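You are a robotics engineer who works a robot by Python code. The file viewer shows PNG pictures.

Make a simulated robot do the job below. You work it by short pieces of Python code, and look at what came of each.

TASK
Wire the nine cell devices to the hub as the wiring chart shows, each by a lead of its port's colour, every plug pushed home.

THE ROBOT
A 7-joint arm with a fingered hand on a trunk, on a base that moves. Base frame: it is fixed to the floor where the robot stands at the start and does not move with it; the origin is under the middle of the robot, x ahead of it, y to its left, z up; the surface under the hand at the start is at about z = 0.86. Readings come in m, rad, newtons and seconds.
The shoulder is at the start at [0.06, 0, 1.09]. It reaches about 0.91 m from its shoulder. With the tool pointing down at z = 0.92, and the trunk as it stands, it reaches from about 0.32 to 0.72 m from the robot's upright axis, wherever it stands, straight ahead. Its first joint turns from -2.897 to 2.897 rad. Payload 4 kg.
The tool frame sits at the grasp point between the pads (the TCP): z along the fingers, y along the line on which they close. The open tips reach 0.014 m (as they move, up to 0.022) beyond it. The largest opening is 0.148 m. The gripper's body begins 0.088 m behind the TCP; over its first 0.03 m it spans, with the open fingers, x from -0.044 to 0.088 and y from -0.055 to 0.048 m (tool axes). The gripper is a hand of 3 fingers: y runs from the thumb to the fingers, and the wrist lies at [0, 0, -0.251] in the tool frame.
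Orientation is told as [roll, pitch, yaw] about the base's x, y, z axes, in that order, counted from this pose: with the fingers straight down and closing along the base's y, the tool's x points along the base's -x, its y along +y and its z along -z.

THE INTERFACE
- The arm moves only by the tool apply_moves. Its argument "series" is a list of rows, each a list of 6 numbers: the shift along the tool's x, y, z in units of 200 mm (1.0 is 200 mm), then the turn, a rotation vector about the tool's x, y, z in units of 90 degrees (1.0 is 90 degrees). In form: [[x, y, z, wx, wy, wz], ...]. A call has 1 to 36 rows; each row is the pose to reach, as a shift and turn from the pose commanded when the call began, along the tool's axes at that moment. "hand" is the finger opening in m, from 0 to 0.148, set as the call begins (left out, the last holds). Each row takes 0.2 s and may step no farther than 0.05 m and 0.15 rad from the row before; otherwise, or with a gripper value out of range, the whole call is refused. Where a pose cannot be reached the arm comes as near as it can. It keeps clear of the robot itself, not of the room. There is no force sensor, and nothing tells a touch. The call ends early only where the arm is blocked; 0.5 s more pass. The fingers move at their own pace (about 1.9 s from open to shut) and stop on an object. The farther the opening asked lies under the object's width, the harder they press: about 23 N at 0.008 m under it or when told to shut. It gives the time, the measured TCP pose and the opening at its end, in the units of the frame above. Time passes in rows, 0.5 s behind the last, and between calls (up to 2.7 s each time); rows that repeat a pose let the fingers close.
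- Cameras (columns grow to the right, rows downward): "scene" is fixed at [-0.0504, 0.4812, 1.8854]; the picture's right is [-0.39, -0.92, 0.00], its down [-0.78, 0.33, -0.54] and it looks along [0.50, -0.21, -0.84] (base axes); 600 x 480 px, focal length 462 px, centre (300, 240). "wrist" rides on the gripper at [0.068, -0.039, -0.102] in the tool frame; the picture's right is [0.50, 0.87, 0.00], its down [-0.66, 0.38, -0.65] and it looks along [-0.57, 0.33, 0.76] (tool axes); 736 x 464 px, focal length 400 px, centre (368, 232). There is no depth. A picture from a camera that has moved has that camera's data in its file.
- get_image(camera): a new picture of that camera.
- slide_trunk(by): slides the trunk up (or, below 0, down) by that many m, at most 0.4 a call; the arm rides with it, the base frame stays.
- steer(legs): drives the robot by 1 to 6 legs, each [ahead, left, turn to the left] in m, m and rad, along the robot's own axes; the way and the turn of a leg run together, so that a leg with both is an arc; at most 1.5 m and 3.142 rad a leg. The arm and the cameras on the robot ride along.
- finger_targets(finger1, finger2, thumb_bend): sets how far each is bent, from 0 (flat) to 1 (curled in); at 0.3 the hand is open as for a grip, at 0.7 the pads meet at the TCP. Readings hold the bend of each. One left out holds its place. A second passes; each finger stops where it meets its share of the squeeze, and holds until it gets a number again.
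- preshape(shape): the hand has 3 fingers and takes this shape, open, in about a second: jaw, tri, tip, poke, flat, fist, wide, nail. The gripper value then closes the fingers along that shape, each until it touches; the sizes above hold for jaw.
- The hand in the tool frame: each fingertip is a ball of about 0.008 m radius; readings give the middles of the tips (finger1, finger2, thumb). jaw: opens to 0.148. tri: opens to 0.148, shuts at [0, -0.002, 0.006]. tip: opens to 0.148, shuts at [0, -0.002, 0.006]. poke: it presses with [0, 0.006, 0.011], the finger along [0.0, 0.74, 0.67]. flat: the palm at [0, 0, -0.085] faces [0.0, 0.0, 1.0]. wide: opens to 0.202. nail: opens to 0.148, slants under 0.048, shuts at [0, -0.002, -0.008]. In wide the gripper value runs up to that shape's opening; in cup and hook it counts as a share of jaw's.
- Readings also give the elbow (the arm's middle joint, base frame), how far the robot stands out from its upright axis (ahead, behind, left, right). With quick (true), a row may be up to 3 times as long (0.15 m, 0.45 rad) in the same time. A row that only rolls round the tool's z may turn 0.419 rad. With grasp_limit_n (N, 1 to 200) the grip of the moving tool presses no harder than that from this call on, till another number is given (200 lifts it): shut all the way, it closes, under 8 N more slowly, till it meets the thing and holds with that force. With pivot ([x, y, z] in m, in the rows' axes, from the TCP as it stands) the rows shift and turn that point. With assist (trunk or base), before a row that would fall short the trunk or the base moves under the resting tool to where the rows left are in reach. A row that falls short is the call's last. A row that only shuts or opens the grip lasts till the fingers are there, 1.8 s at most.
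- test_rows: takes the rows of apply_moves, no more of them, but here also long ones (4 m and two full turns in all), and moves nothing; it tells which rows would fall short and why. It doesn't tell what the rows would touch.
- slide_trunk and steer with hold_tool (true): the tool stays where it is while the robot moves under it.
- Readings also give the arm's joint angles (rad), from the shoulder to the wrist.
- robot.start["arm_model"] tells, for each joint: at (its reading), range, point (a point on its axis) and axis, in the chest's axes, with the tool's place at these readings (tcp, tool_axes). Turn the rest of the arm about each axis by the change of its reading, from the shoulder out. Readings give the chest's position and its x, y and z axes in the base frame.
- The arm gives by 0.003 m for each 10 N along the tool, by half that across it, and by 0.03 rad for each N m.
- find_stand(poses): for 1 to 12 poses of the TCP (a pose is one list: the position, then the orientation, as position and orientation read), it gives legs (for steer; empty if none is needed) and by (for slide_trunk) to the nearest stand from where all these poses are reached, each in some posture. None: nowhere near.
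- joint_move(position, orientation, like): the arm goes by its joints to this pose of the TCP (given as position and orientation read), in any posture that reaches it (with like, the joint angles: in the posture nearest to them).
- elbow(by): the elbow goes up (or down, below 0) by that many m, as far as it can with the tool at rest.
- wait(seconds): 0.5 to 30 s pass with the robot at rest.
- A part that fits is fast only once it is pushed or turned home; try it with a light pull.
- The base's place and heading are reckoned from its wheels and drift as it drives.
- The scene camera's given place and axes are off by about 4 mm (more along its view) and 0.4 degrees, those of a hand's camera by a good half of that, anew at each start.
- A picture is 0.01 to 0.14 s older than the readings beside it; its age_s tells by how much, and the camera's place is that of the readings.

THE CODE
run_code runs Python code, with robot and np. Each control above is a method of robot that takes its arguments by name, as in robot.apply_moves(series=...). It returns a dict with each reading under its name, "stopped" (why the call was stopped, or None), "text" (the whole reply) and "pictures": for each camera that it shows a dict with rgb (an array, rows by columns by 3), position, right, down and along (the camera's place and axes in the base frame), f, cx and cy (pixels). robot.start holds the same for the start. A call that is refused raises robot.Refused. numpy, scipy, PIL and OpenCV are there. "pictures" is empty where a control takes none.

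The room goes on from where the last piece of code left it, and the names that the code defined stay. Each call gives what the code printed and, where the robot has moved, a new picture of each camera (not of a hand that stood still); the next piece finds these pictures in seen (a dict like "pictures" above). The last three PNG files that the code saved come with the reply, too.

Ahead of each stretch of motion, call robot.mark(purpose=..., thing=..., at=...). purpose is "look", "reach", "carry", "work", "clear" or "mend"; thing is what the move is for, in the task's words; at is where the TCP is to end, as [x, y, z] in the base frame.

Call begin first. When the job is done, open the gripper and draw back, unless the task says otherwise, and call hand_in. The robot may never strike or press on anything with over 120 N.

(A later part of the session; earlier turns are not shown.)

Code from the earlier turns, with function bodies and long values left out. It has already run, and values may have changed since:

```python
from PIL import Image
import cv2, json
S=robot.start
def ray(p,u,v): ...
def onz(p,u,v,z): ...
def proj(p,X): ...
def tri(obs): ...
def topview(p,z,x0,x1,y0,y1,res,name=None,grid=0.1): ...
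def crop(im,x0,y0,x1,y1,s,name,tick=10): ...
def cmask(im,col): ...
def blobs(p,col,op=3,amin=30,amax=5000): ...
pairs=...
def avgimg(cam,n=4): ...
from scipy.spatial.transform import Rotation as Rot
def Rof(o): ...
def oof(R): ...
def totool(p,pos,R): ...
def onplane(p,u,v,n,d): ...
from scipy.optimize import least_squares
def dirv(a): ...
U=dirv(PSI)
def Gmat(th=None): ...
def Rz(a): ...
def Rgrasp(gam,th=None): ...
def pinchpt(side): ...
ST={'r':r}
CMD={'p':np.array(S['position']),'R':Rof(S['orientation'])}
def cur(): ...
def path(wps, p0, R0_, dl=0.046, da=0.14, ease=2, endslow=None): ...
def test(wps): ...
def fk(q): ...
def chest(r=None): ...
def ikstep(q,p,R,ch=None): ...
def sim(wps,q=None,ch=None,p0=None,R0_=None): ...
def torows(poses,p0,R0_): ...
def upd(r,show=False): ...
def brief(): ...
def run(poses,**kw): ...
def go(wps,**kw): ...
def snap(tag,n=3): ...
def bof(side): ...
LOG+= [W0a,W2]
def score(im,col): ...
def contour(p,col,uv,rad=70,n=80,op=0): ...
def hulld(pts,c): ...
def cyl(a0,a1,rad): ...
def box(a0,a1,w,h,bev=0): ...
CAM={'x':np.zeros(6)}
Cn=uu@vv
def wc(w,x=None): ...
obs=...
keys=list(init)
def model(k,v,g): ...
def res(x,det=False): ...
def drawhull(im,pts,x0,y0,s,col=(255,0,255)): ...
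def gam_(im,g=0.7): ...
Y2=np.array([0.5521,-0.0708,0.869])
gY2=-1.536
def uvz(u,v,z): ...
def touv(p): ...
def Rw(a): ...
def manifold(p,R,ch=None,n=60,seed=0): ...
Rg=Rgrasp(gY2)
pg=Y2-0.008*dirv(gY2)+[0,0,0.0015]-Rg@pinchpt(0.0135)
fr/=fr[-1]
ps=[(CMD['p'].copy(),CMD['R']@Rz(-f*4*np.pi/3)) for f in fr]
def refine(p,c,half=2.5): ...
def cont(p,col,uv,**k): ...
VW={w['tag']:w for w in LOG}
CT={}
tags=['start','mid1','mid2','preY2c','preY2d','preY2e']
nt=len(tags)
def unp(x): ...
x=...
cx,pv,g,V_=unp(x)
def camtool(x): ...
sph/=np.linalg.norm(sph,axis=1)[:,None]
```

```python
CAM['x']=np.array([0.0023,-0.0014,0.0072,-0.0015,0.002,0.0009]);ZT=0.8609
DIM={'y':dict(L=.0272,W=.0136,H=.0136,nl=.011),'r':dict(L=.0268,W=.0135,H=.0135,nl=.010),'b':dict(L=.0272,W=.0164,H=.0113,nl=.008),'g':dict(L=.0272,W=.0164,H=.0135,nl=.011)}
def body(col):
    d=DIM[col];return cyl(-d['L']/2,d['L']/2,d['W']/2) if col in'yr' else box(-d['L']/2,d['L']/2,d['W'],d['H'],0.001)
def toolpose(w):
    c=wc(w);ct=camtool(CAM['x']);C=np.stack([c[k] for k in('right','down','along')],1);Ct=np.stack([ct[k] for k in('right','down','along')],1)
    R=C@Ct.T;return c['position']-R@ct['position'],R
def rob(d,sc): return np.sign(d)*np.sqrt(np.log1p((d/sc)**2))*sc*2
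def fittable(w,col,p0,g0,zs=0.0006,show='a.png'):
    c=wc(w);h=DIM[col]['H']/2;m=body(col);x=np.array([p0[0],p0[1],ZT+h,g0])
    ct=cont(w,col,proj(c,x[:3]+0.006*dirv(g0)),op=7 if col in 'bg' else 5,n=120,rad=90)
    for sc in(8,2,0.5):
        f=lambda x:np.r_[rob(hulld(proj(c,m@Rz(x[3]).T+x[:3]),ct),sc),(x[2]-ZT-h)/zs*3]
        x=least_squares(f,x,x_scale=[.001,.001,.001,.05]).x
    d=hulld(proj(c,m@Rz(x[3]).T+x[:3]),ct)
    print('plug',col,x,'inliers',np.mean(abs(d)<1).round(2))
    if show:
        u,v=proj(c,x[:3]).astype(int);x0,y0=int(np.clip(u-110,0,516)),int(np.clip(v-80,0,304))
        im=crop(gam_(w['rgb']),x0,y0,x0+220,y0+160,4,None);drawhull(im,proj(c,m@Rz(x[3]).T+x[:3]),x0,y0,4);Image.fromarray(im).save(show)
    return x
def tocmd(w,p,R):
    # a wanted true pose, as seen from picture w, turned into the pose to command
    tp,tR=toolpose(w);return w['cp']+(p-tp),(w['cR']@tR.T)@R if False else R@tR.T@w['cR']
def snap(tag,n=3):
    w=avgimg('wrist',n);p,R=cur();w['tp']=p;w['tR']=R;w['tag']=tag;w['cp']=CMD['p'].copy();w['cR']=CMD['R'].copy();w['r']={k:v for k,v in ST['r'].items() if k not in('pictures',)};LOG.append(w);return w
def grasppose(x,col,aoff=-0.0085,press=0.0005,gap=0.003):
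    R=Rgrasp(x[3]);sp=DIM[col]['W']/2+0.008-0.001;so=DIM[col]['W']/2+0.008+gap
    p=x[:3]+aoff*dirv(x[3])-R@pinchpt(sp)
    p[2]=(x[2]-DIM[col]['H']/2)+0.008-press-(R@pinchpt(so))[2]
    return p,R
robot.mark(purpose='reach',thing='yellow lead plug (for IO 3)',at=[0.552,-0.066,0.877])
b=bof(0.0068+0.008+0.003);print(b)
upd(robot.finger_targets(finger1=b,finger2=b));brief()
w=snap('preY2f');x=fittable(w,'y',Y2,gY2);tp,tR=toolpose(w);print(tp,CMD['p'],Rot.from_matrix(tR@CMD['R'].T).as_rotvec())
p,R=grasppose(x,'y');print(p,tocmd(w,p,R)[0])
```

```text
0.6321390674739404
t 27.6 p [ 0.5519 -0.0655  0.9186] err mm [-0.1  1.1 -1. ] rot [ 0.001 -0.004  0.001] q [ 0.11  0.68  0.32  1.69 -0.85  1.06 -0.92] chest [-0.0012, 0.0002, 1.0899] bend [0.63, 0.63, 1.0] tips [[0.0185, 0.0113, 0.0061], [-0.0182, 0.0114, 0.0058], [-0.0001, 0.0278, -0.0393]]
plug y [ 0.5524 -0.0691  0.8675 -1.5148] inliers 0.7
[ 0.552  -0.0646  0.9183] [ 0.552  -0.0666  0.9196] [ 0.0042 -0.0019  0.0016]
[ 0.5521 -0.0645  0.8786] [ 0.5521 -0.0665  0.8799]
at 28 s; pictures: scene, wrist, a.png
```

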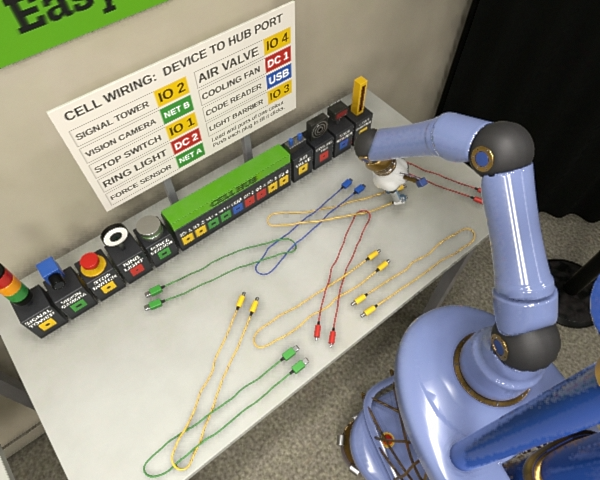

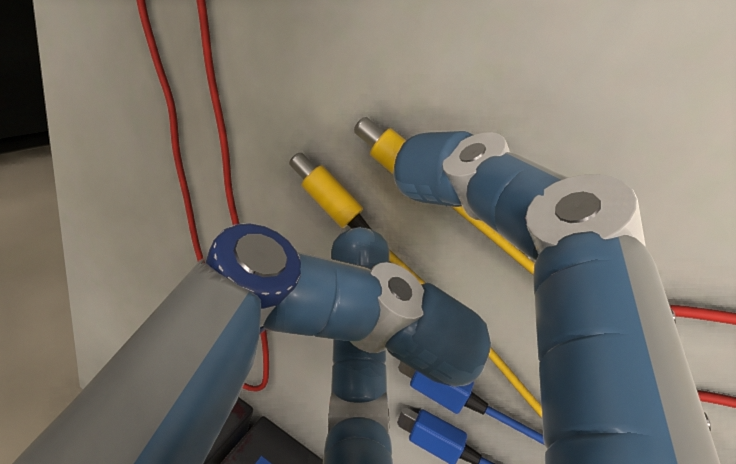

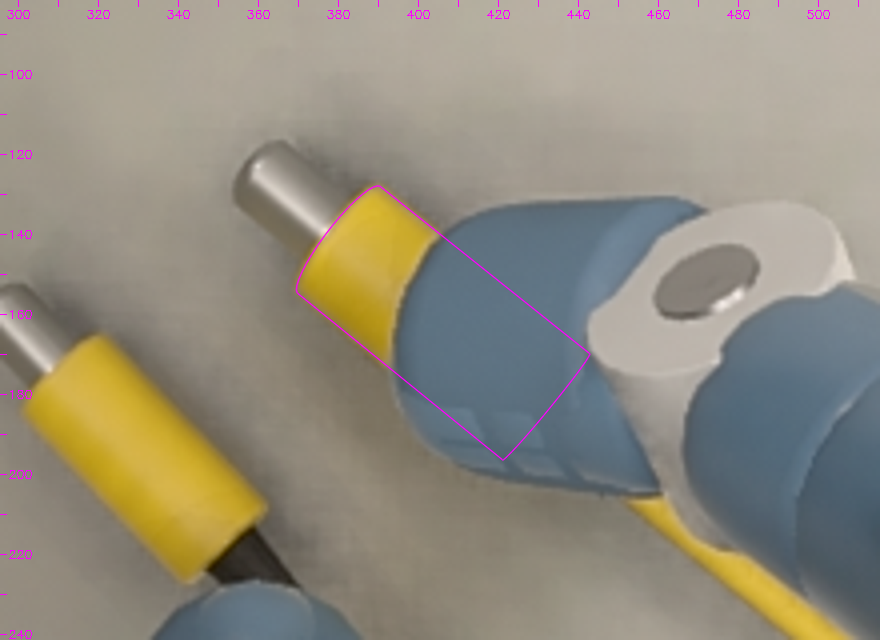

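```python
x[3]=-1.53
p,R=grasppose(x,'y');pc_,Rc_=tocmd(w,p,R)
go([(pc_,Rc_)],dl=0.02,ease=1,endslow=3)
w=snap('atY2');x2=fittable(w,'y',x,x[3]);tp,tR=toolpose(w);print(tp,p,[ (tp+tR@np.array(t)) for t in ST['r']['fingertips']])
```

```text
t 28.9 p [ 0.5521 -0.0653  0.8799] err mm [-0.1  1.2  0. ] rot [ 0.005 -0.004  0.003] q [ 0.09  0.75  0.29  1.7  -0.9   1.   -0.86] chest [-0.0013, 0.0002, 1.09] bend [0.63, 0.63, 1.0] tips [[0.0181, 0.0101, 0.0057], [-0.0189, 0.0107, 0.0059], [0.0, 0.0289, -0.0378]]
plug y [ 0.5521 -0.0709  0.8679 -1.5236] inliers 0.97
[ 0.551  -0.0655  0.8805] [ 0.5522 -0.0645  0.8786] [array([ 0.5326, -0.0604,  0.8705]), array([ 0.5696, -0.0584,  0.8701]), array([ 0.549 , -0.0217,  0.8989])]
at 29 s; pictures: scene, wrist, a.png
```

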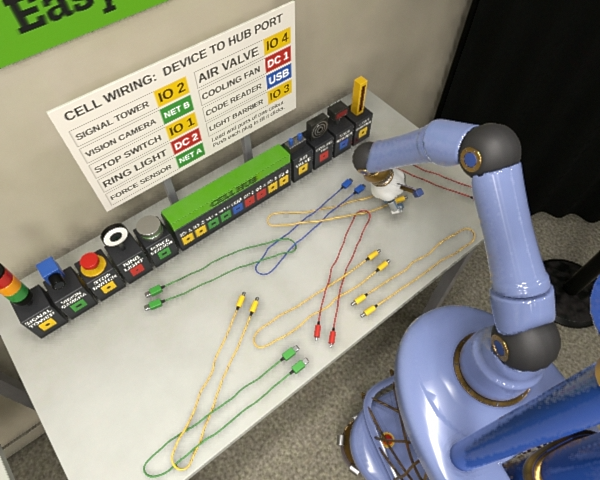

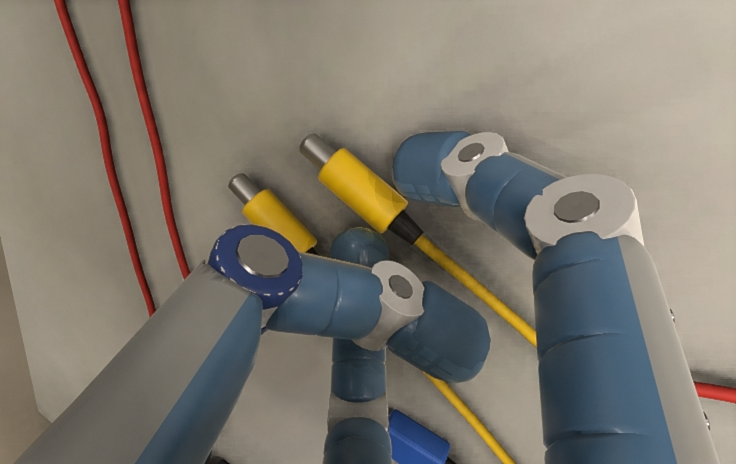

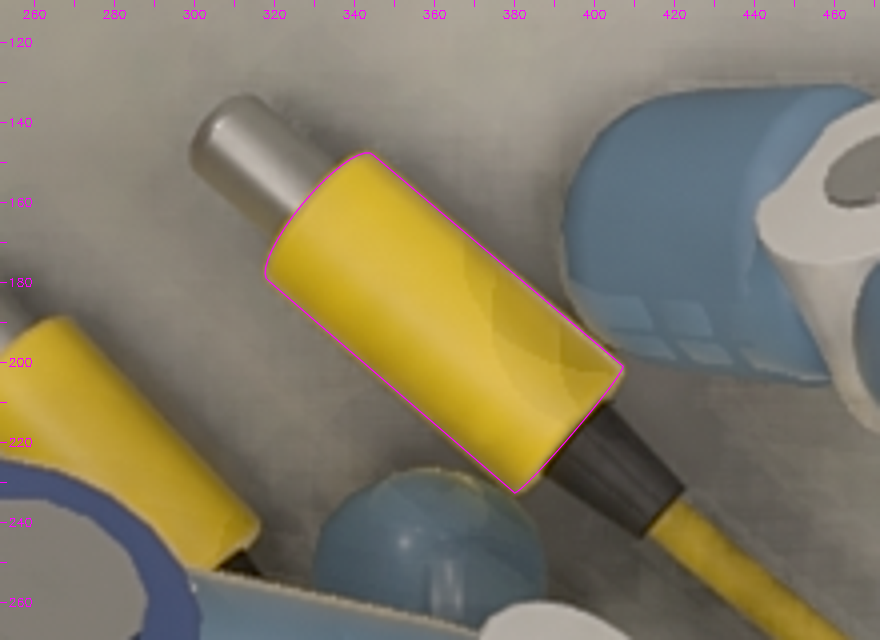

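```python
go([(CMD['p']+[0.0003,-0.001,-0.0015],CMD['R'])],ease=0)
w1=snap('atY2b');x2=fittable(w1,'y',x,x[3],zs=1,show=None);tp,tR=toolpose(w1);print(tp,tR.T@(x2[:3]-tp))
x3=fittable(w,'y',x,x[3],zs=1,show=None);tp,tR=toolpose(w);print(tp,tR.T@(x3[:3]-tp))
upd(robot.finger_targets(finger1=0.7,finger2=0.7));brief()
w2=snap('gripY2')
Image.fromarray(np.vstack([crop(gam_(q['rgb']),270,110,520,260,4,None) for q in(w1,w2)])).save('a.png')
```

```text
t 29.5 p [ 0.5531 -0.0651  0.8795] err mm [0.6 2.4 1.1] rot [ 0.006 -0.006  0.004] q [ 0.09  0.75  0.29  1.7  -0.9   1.   -0.87] chest [-0.0014, 0.0003, 1.09] bend [0.63, 0.64, 1.0] tips [[0.0181, 0.0101, 0.0057], [-0.0173, 0.0099, 0.0067], [-0.0007, 0.0291, -0.0389]]
plug y [ 0.5519 -0.0698  0.868  -1.5251] inliers 0.98
[ 0.5517 -0.0651  0.8803] [0.    0.002 0.013]
plug y [ 0.5518 -0.0707  0.8684 -1.5246] inliers 1.0
[ 0.551  -0.0655  0.8805] [-0.0006  0.0015  0.0131]
t 30.7 p [ 0.553  -0.0656  0.8798] err mm [0.5 1.9 1.4] rot [ 0.003 -0.005  0.004] q [ 0.09  0.75  0.29  1.7  -0.9   1.   -0.87] chest [-0.0015, 0.0002, 1.09] bend [0.65, 0.65, 1.0] tips [[0.0151, 0.0075, 0.0083], [-0.0126, 0.0067, 0.0086], [-0.0007, 0.0291, -0.0389]]
at 31 s; pictures: scene, wrist, a.png
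```

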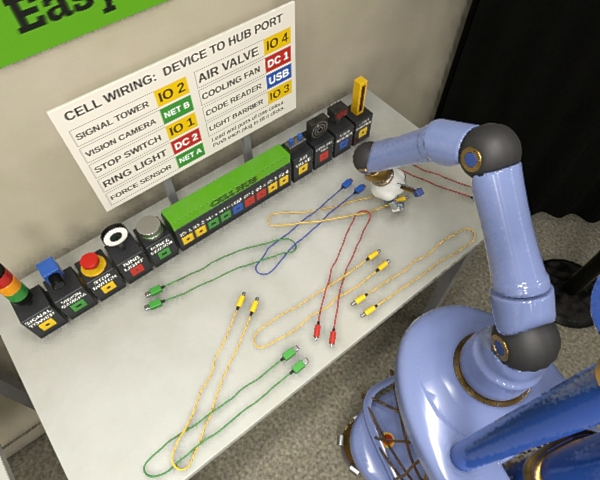

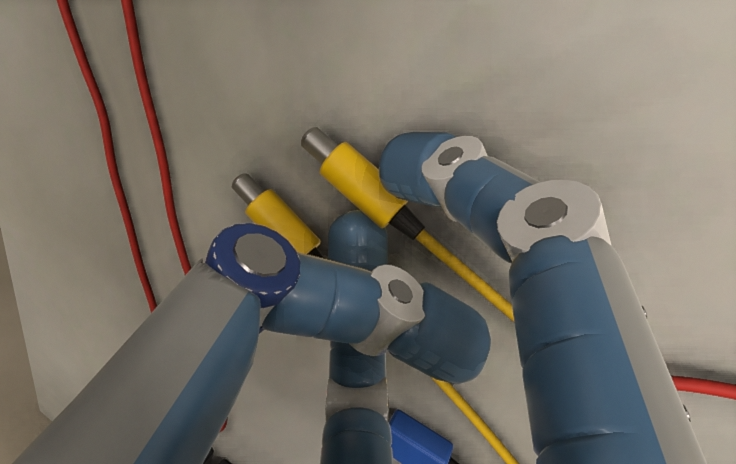

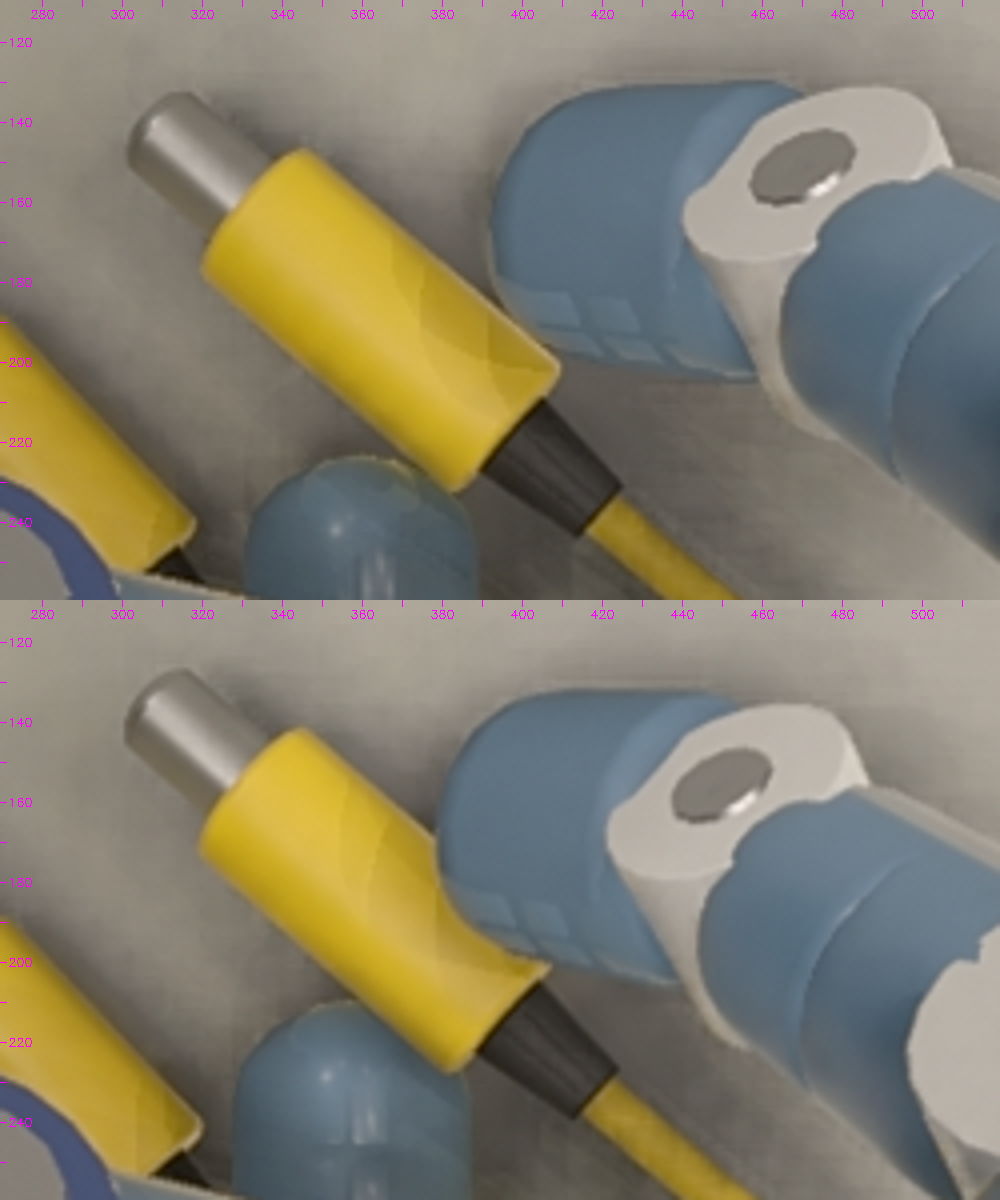

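```python
def plugR(x):  # plug axes in the tool: yaw (left +), pitch (nose up +), roll
    return Gmat()@Rot.from_euler('ZYX',[x[3],-x[4],x[5]]).as_matrix()
def fithand(w,col,x0=None,show='a.png',latsig=0.0005):
    ct=camtool(CAM['x']);m=body(col);T=np.array(w['r']['fingertips']);mid=(T[0]+T[1])/2;G=Gmat()
    x=np.r_[mid+0.0085*G[:,0]-0.0015*G[:,2],0,0,0] if x0 is None else x0.copy()
    c=cont(w,col,proj(ct,x[:3]+0.006*G[:,0]),op=7 if col in 'bg' else 5,n=160,rad=100)
    def f(x,sc):
        R=plugR(x);rel=R.T@(mid-x[:3])
        return np.r_[rob(hulld(proj(ct,m@R.T+x[:3]),c),sc),rel[1]/latsig*2,x[3]/0.03*2,x[5]/(0.01 if col in'yr' else 0.06)*2]
    for sc in(8,2,0.5): x=least_squares(f,x,args=(sc,),x_scale=[.001]*3+[.05]*3).x
    R=plugR(x);d=hulld(proj(ct,m@R.T+x[:3]),c);tip=x[:3]+R[:,0]*(DIM[col]['L']/2+DIM[col]['nl'])
    print('in hand',x[:3],'yaw,pitch,roll deg',np.degrees(x[3:]).round(1),'pinch in plug frame mm',(R.T@(mid-x[:3])*1e3).round(1),'tip',tip,'inl',np.mean(abs(d)<1).round(2))
    if show:
        im=crop(gam_(w['rgb']),230,70,470,270,4,None);drawhull(im,proj(ct,m@R.T+x[:3]),230,70,4)
        drawhull(im,proj(ct,nose(col)@R.T+x[:3]),230,70,4,(0,255,255));Image.fromarray(im).save(show)
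    return x
NOSE={'y':(.008,.008),'r':(.0055,.0055),'b':(.012,.0045),'g':(.012,.008)}
def nose(col):
    d=DIM[col];a,b=NOSE[col];return cyl(d['L']/2,d['L']/2+d['nl'],a/2) if col in'yr' else box(d['L']/2,d['L']/2+d['nl'],a,b)
xh0=fithand(w2,'y',show='a.png')
PORT={}
c=wc(VW['start'])
for k in('LB','CR','CF','AV','IO4','IO3','DC2','DC1','USB','NB','NA','IO2'):
    u,v=pairs[k][1];PORT[k]=onz(c,u+.5,v+.5,0.8994);print(k,PORT[k],touv(PORT[k]))
robot.mark(purpose='carry',thing='yellow lead plug to hub port IO 3',at=[float(a) for a in PORT['IO3']-0.03*U+[0,0,0.012]])
go([(CMD['p']+[0,0.012,0.045],CMD['R'])],dl=0.02,ease=2)
w=snap('liftY2');xh=fithand(w,'y',xh0,show='b.png')
```

```text
in hand [0.001  0.0012 0.0141] yaw,pitch,roll deg [-0.6  0.2  0. ] pinch in plug frame mm [-7.9 -0.4  1.9] tip [ 0.0012 -0.0202  0.0263] inl 0.81
LB [ 0.792  -0.0781  0.8994] [ 0.7395 -0.294   0.8994]
CR [ 0.772  -0.0066  0.8994] [ 0.7401 -0.2197  0.8994]
CF [0.7525 0.0654 0.8994] [ 0.7413 -0.1451  0.8994]
AV [0.7328 0.1375 0.8994] [ 0.7422 -0.0704  0.8994]
IO4 [0.715  0.2028 0.8994] [ 0.7432 -0.0027  0.8994]
IO3 [0.7056 0.24   0.8994] [0.7444 0.0357 0.8994]
DC2 [0.6958 0.277  0.8994] [0.7452 0.0739 0.8994]
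DC1 [0.6858 0.313  0.8994] [0.7456 0.1112 0.8994]
USB [0.676  0.3495 0.8994] [0.7462 0.1491 0.8994]
NB [0.666  0.3863 0.8994] [0.7468 0.1872 0.8994]
NA [0.6563 0.4235 0.8994] [0.7478 0.2256 0.8994]
IO2 [0.6465 0.4609 0.8994] [0.7487 0.2643 0.8994]
t 32.1 p [ 0.5528 -0.0543  0.9218] err mm [ 0.3  1.2 -1.6] rot [ 0.004 -0.004  0.004] q [ 0.09  0.67  0.32  1.68 -0.84  1.08 -0.92] chest [-0.0013, 0.0002, 1.0899] bend [0.63, 0.63, 1.0] tips [[0.0166, 0.0091, 0.0089], [-0.0155, 0.0087, 0.009], [-0.0007, 0.0291, -0.0389]]
in hand [ 0.0001 -0.0163  0.0161] yaw,pitch,roll deg [  0.6 -38.9  -0.1] pinch in plug frame mm [-15.7  -0.1 -20.9] tip [-0.0001 -0.0251  0.039 ] inl 0.16
at 32 s; pictures: scene, wrist, a.png, b.png
```

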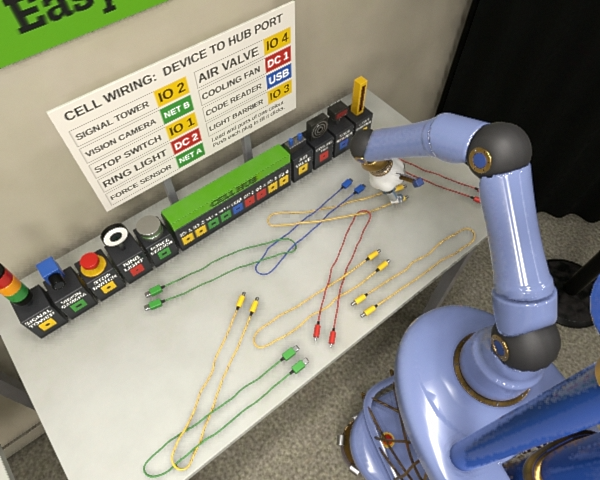

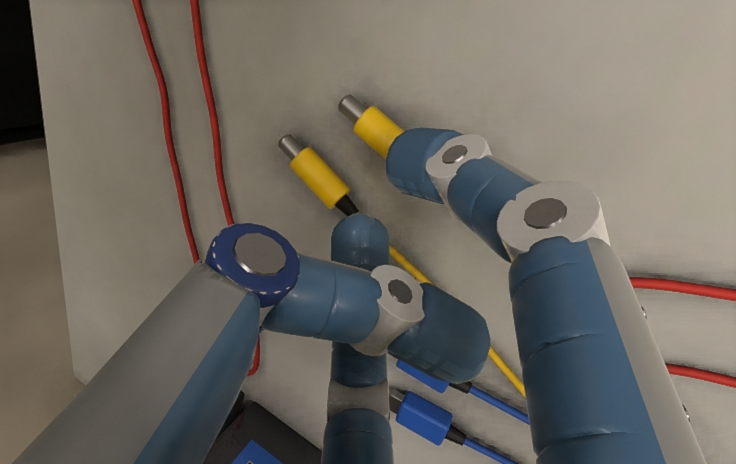

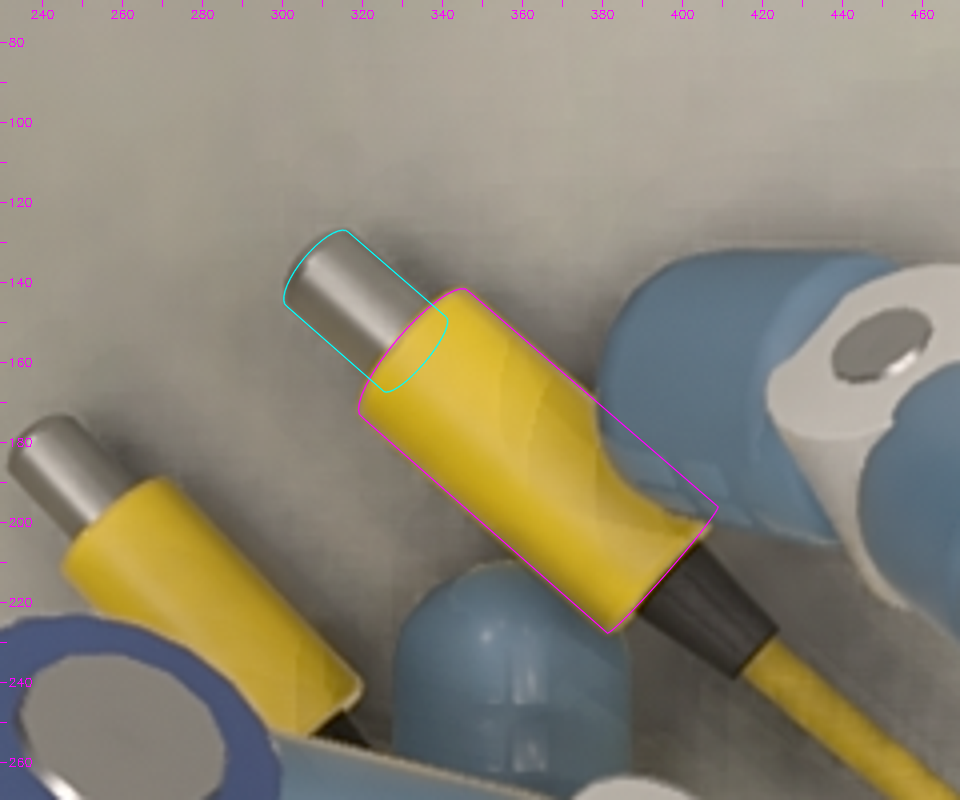

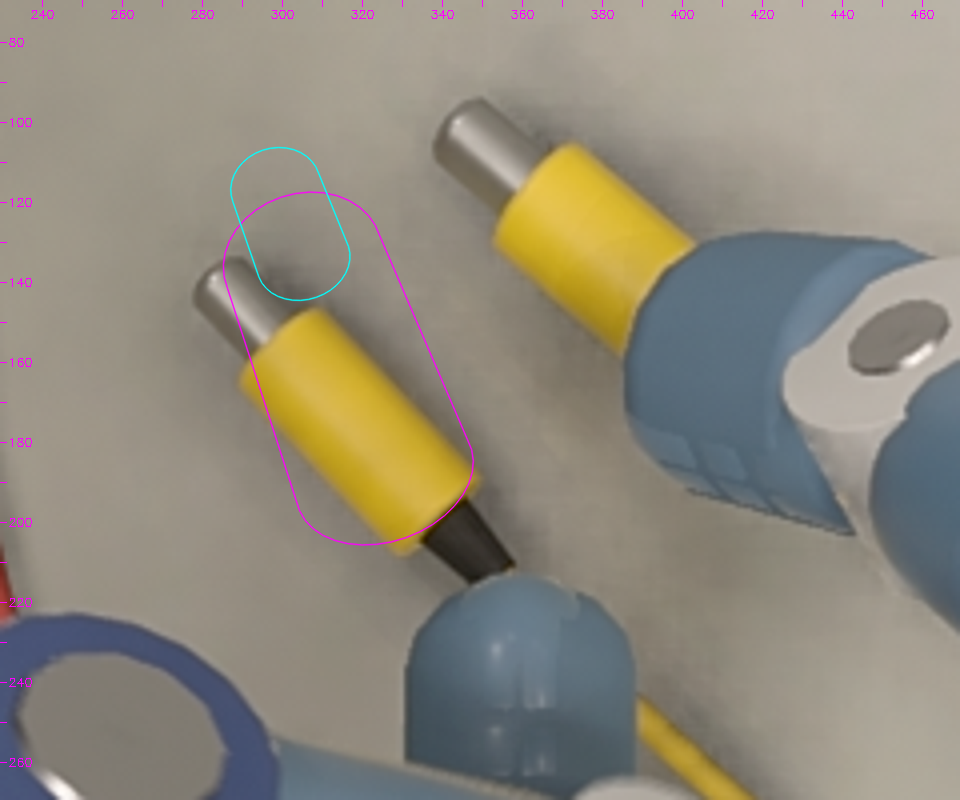

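```python
robot.mark(purpose='mend',thing='pinch for the yellow lead plug',at=[0.552,-0.055,0.922])
upd(robot.finger_targets(finger1=0.665,finger2=0.665));brief()
w=snap('free665')
```

```text
t 33.3 p [ 0.5529 -0.0543  0.9213] err mm [ 0.4  1.2 -2.1] rot [ 0.005 -0.003  0.003] q [ 0.09  0.67  0.32  1.68 -0.84  1.08 -0.92] chest [-0.0012, 0.0002, 1.0899] bend [0.66, 0.66, 1.0] tips [[0.0127, 0.0069, 0.0062], [-0.0138, 0.0083, 0.0061], [-0.0001, 0.0291, -0.0381]]
at 33 s; pictures: scene, wrist
```

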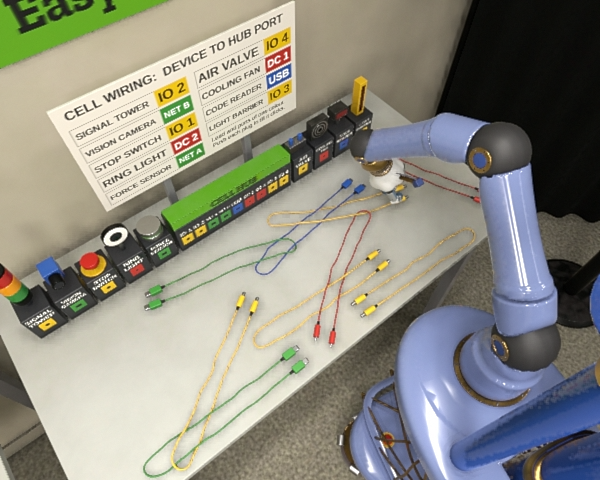

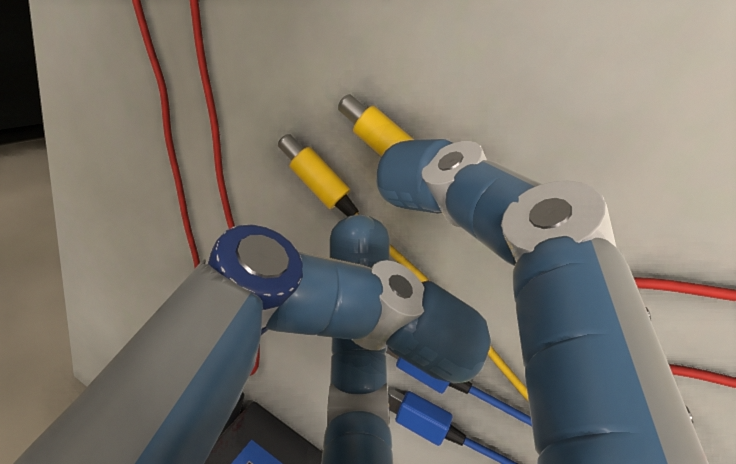

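```python
CMD['p']=CMD['p']+np.array([0.0002,0.0013,-0.0006]);CMD['R']=Rot.from_rotvec([0.004,-0.002,0.002]).as_matrix()@CMD['R']
w=LOG[-2];x=fittable(w,'y',[0.552,-0.071],-1.53,show=None)
upd(robot.finger_targets(finger1=0.632,finger2=0.632))
p,R=grasppose(x,'y',press=-0.0007);p[2]=0.8799;print(p)
go([(p+[0,0,0.012],R),(p,R)],dl=0.02,ease=1,endslow=3)
w=snap('atY2c');x2=fittable(w,'y',x,x[3],zs=1,show=None);tp,tR=toolpose(w);print(tp,tR.T@(x2[:3]-tp))
upd(robot.finger_targets(finger1=0.682,finger2=0.682));brief()
w2=snap('gripY2');xh0=fithand(w2,'y',show='a.png')
```

```text
plug y [ 0.5524 -0.0729  0.8675 -1.5365] inliers 0.78
[ 0.5522 -0.0683  0.8799]
t 35.5 p [ 0.552  -0.0688  0.8795] err mm [-0.2 -0.5 -0.4] rot [ 0.003  0.001 -0.002] q [ 0.09  0.75  0.28  1.7  -0.89  1.   -0.87] chest [-0.0012, 0.0002, 1.09] bend [0.63, 0.63, 1.0] tips [[0.0176, 0.01, 0.0058], [-0.0185, 0.0104, 0.0059], [0.0004, 0.0291, -0.0377]]
plug y [ 0.5514 -0.0727  0.8674 -1.5379] inliers 1.0
[ 0.5513 -0.0702  0.8793] [-0.      0.0038  0.0115]
t 36.8 p [ 0.552  -0.069   0.8797] err mm [-0.2 -0.7 -0.2] rot [ 0.002 -0.001 -0.   ] q [ 0.09  0.75  0.28  1.7  -0.89  1.   -0.87] chest [-0.0012, 0.0002, 1.0899] bend [0.67, 0.67, 1.0] tips [[0.0118, 0.0059, 0.0068], [-0.0107, 0.005, 0.0072], [-0.0003, 0.0291, -0.0386]]
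in hand [0.0007 0.0021 0.014 ] yaw,pitch,roll deg [-0.3  0.1 -0. ] pinch in plug frame mm [-6.4  0.1  4.4] tip [ 0.0008 -0.0192  0.0263] inl 0.69
at 37 s; pictures: scene, wrist, a.png
```

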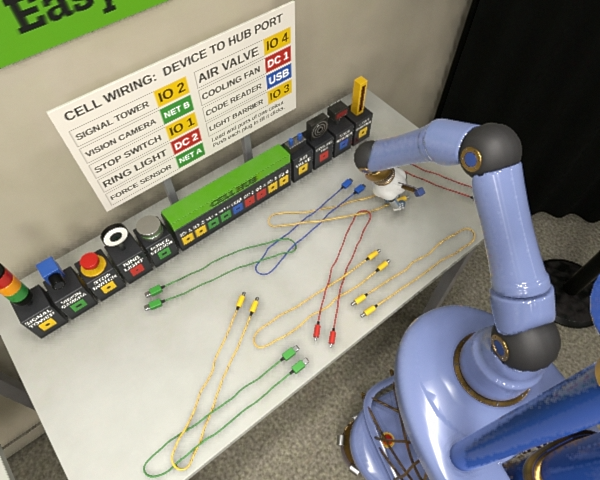

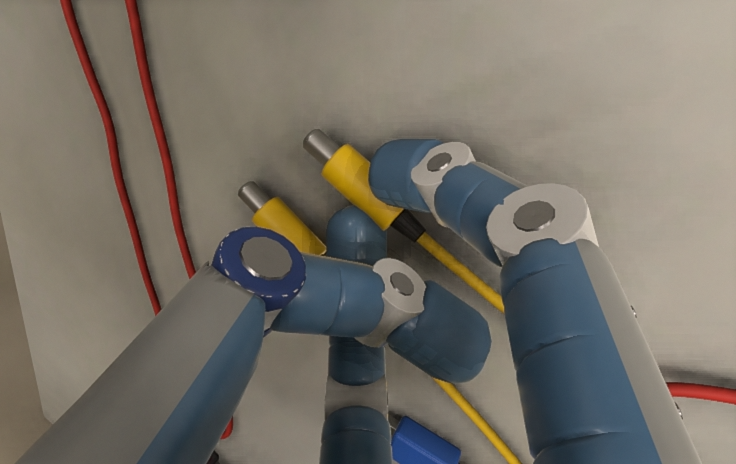

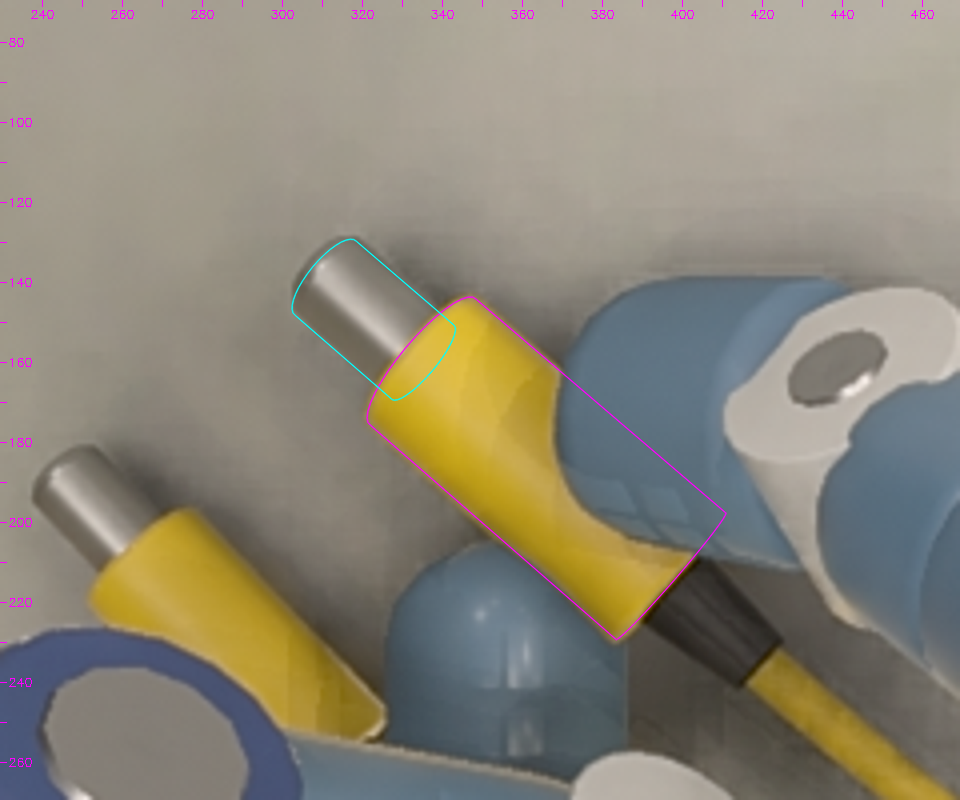

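```python
robot.mark(purpose='carry',thing='yellow lead plug to hub port IO 3',at=[float(a) for a in PORT['IO3']-0.03*U+[0,0,0.012]])
go([(CMD['p']+[0,0.006,0.035],CMD['R'])],dl=0.012,ease=2)
w=snap('liftY2');xh=fithand(w,'y',xh0,show='b.png')
```

```text
t 38.1 p [ 0.5528 -0.0617  0.9161] err mm [0.6 0.6 1.2] rot [ 0.002 -0.001 -0.   ] q [ 0.11  0.69  0.33  1.69 -0.86  1.07 -0.91] chest [-0.0013, 0.0002, 1.0897] bend [0.67, 0.67, 1.0] tips [[0.0111, 0.0059, 0.0065], [-0.0116, 0.0064, 0.0065], [-0.0003, 0.0291, -0.0386]]
in hand [ 0.0001 -0.0021  0.0066] yaw,pitch,roll deg [-0.4 38.2 -0. ] pinch in plug frame mm [-8.1  0.3  1.3] tip [ 0.0002 -0.0264  0.0031] inl 0.12
at 38 s; pictures: scene, wrist, b.png
```

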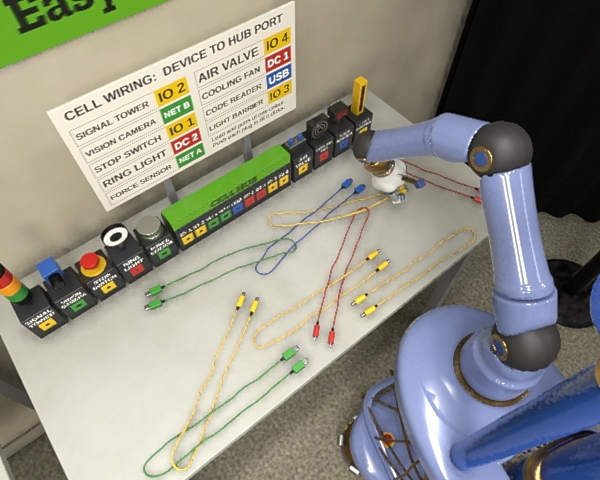

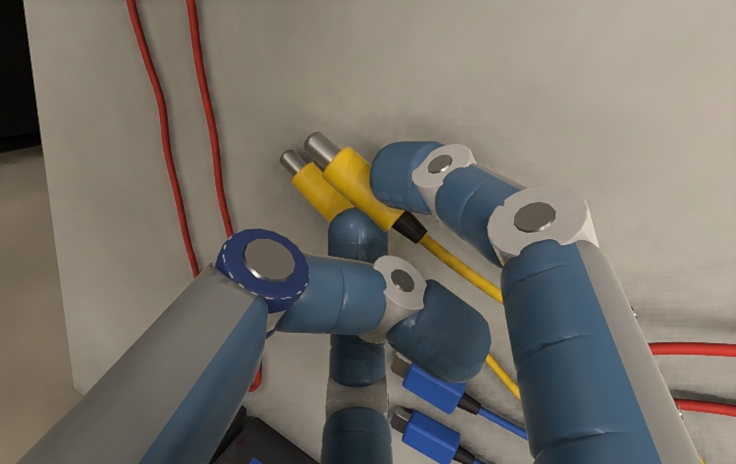

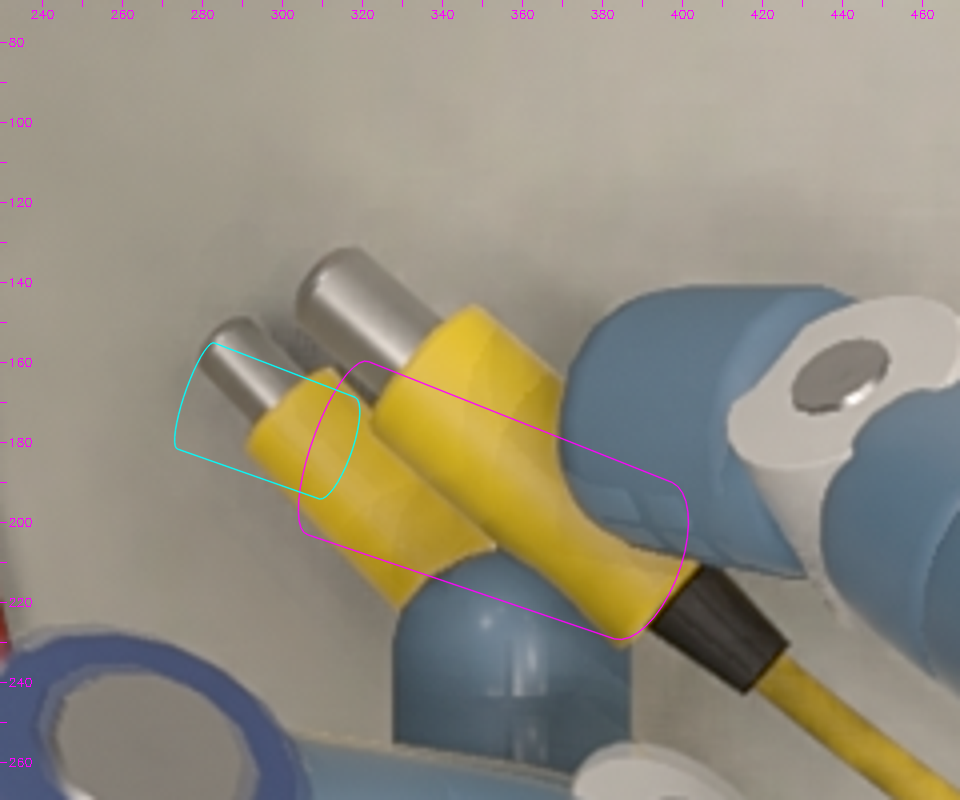

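```python
PSI=0.272;U=dirv(PSI);V=dirv(PSI+np.pi/2)
def tipof(xh,col): return xh[:3]+plugR(xh)[:,0]*(DIM[col]['L']/2+DIM[col]['nl'])
def inspose(xh,col,port,stand,psi=None,dz=0):
    psi=PSI if psi is None else psi
    R=Rz(psi)@plugR(xh).T;return port-stand*dirv(psi)+[0,0,dz]-R@tipof(xh,col),R
p,R=inspose(xh0,'y',PORT['IO3'],0.05)
wps=[(np.array([0.575,0.03,0.935]),Rgrasp(-0.9)),(p+np.array([-0.025,-0.06,0.012]),Rgrasp(-0.05)),(p,R)]
print(test(wps))
go(wps,dl=0.035)
w=snap('IO3a');xh=fithand(w,'y',xh0,show='b.png')
```

```text
every row is in reach
fingertips at the last pose, as now bent (base frame): [[0.63, 0.208, 0.903], [0.624, 0.23, 0.903], [0.586, 0.207, 0.932]]
t 41.9 p [0.6278 0.2191 0.9122] err mm [-0.7 -0.1 -0.4] rot [-0.003  0.007 -0.001] q [ 0.12  0.78  0.72  1.71 -1.21  0.53 -2.1 ] chest [-0.0012, 0.0002, 1.0894] bend [0.68, 0.68, 1.0] tips [[0.0098, 0.006, 0.0055], [-0.0101, 0.0063, 0.006], [0.0011, 0.0272, -0.0414]]
in hand [ 0.0661 -0.0199 -0.0905] yaw,pitch,roll deg [44.9 37.4 11.9] pinch in plug frame mm [  -7.     4.4 -119.4] tip [ 0.0523 -0.0394 -0.0965] inl 0.13
code19:9: RuntimeWarning: invalid value encountered in cast
  h=cv2.convexHull((((pts-[x0,y0])*s-0.5)*16).astype(np.int32));cv2.polylines(im,[h],True,col,1,cv2.LINE_AA,4)
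at 42 s; pictures: scene, wrist, b.png
```

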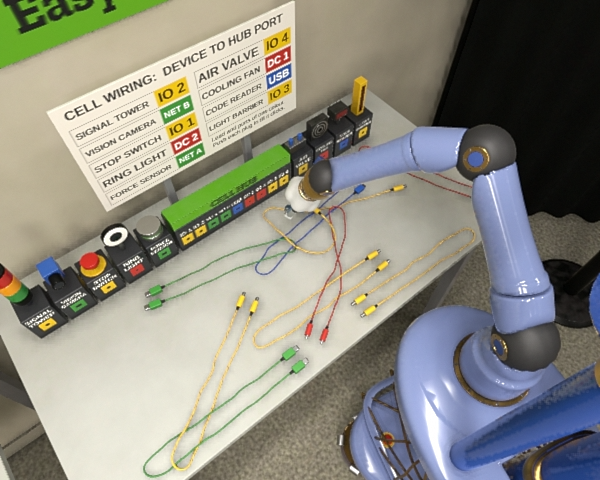

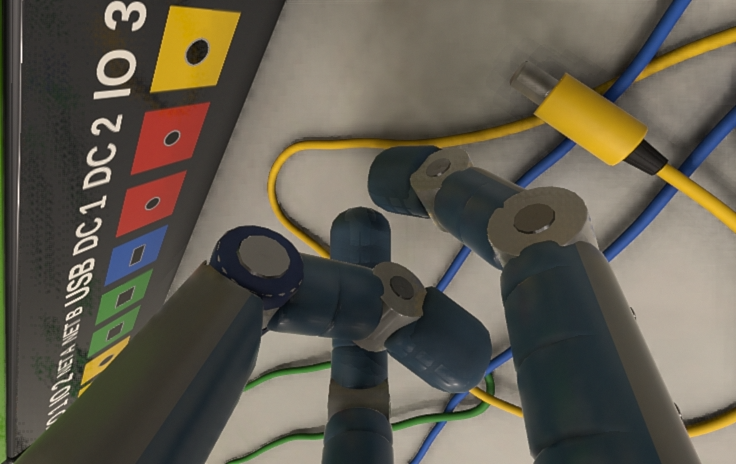

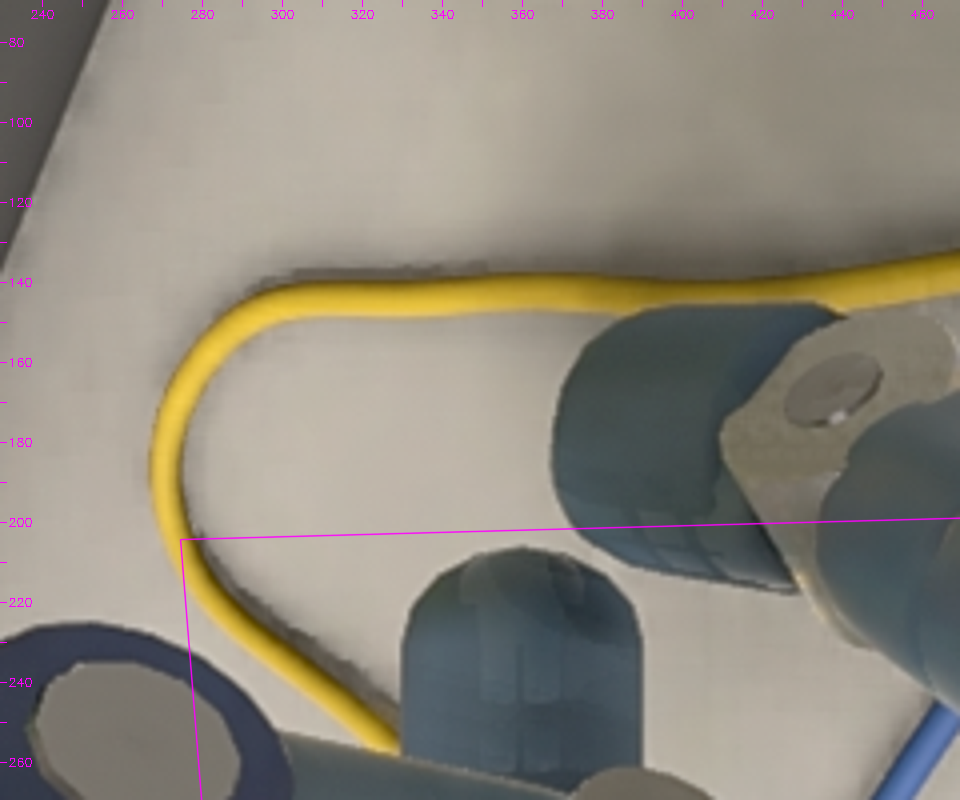

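```python
VW={w['tag']:w for w in LOG}
HUB=['IO4','IO3','DC2','DC1','USB','NB','NA','IO2','IO1'];DEVR=['LB','CR','CF','AV']
COL=dict(IO4='y',IO3='y',DC2='r',DC1='r',USB='b',NB='g',NA='g',IO2='y',IO1='y',LB='y',CR='b',CF='r',AV='y',FS='g',RL='r',SS='y',VC='g',ST='y')
def square(p,psi,sw,sh): return box(0,1e-5,sw,sh)@Rz(psi).T+p
pobs={('IO3','IO3a'):(185,25),('DC2','IO3a'):(160,125),('DC1','IO3a'):(142,195),('USB','IO3a'):(125,250),('NB','IO3a'):(112,290)}
for k in HUB[:8]+DEVR: pobs[k,'start']=(pairs[k][1][0]+6,pairs[k][1][1])
pobs['CF','mid1']=(675,25);pobs['CR','mid1']=(630,122)
PC={kt:cont(VW[kt[1]],COL[kt[0]],uv,op=3,n=100,rad=90) for kt,uv in pobs.items()}
ptags=['start','mid1','IO3a']
def pun(x): return x[:3],x[3],x[4],x[5:7],x[7:15].reshape(4,2),x[15:21],x[21:39].reshape(3,6),x[39]
def pres(x,sc,det=False):
    h,psi,pit,sq,dv,dc,pv_,eb=pun(x);out=[dc[:3]/0.0008*3,dc[3:]/0.0015*3,(pv_[:,:3]/0.0006*3).ravel(),(pv_[:,3:]/0.0015*3).ravel()]
    cams={t:wc(VW[t],CAM['x']+dc+pv_[i]) for i,t in enumerate(ptags)}
    for (k,t),c in PC.items():
        p=h+dirv(psi+np.pi/2)*pit*HUB.index(k) if k in HUB else np.r_[dv[DEVR.index(k)],h[2]]
        d=hulld(proj(cams[t],square(p,psi,*sq)),c)-eb
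        if det: print(k,t,np.round(np.percentile(d,[10,50,90]),2))
        out.append(rob(d,sc))
    return np.concatenate(out)
xp=np.r_[PORT['IO4'],0.272,0.038,.0305,.0305,np.array([PORT[k][:2] for k in DEVR]).ravel(),np.zeros(25)]
for sc in(5,1,0.4): xp=least_squares(pres,xp,args=(sc,),x_scale=np.r_[np.ones(39)*.001,.3]).x
pres(xp,1,True);print(*pun(xp),sep='\n')
h,psi,pit,sq,dv,dc,pv_,eb=pun(xp)
print([(k,(np.r_[dv[i],0]-h)@dirv(psi),(np.r_[dv[i],0]-h)@dirv(psi+np.pi/2)) for i,k in enumerate(DEVR)])
im=crop(gam_(VW['IO3a']['rgb']),60,0,300,330,3,None);c=wc(VW['IO3a'],CAM['x']+dc+pv_[2])
for i in range(9): drawhull(im,proj(c,square(h+dirv(psi+np.pi/2)*pit*i,psi,*sq)),60,0,3)
Image.fromarray(im).save('a.png')
crop(gam_(VW['IO3a']['rgb']),470,0,736,260,4,'b.png')
```

```text
IO3 IO3a [-0.15  0.    0.22]
DC2 IO3a [-0.19  0.03  0.12]
DC1 IO3a [-0.07  0.03  0.12]
USB IO3a [-0.15 -0.04  0.07]
NB IO3a [-0.23 -0.14  0.05]
IO4 start [-0.19 -0.01  0.23]
IO3 start [-0.14  0.02  0.31]
DC2 start [-0.09  0.03  0.24]
DC1 start [-0.1   0.03  0.21]
USB start [-0.15  0.02  0.18]
NB start [-0.26 -0.09  0.16]
NA start [-0.23 -0.03  0.15]
IO2 start [-0.15  0.2  15.21]
LB start [-0.16  0.03  0.15]
CR start [-0.13 -0.02  0.12]
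CF start [-0.15  0.05  0.19]
AV start [-0.1   0.05  1.84]
CF mid1 [-0.05 -0.01  0.11]
CR mid1 [-0.11 -0.04  0.09]
[0.7158 0.2037 0.8988]
0.2655544009357936
0.03797971904244087
[0.03   0.0301]
[[ 0.7923 -0.0785]
 [ 0.7728 -0.0064]
 [ 0.7531  0.0659]
 [ 0.7336  0.1382]]
[ 0.     -0.0004 -0.0003 -0.0002 -0.0007 -0.0006]
[[ 0.0001  0.0001 -0.0001 -0.0004  0.0003 -0.0003]
 [-0.0001 -0.0002  0.0001  0.0003 -0.0003 -0.0004]
 [ 0.     -0.0002 -0.0001 -0.0002 -0.0007  0.0001]]
0.16227018079298003
[('LB', np.float64(-0.00022772029017418608), np.float64(-0.2923197323489658)), ('CR', np.float64(-9.290799972852144e-05), np.float64(-0.21768289676778602)), ('CF', np.float64(-0.00012508167984248204), np.float64(-0.14270071067367815)), ('AV', np.float64(4.691796095095193e-05), np.float64(-0.06786315129829859))]
at 42 s; pictures: a.png, b.png
```

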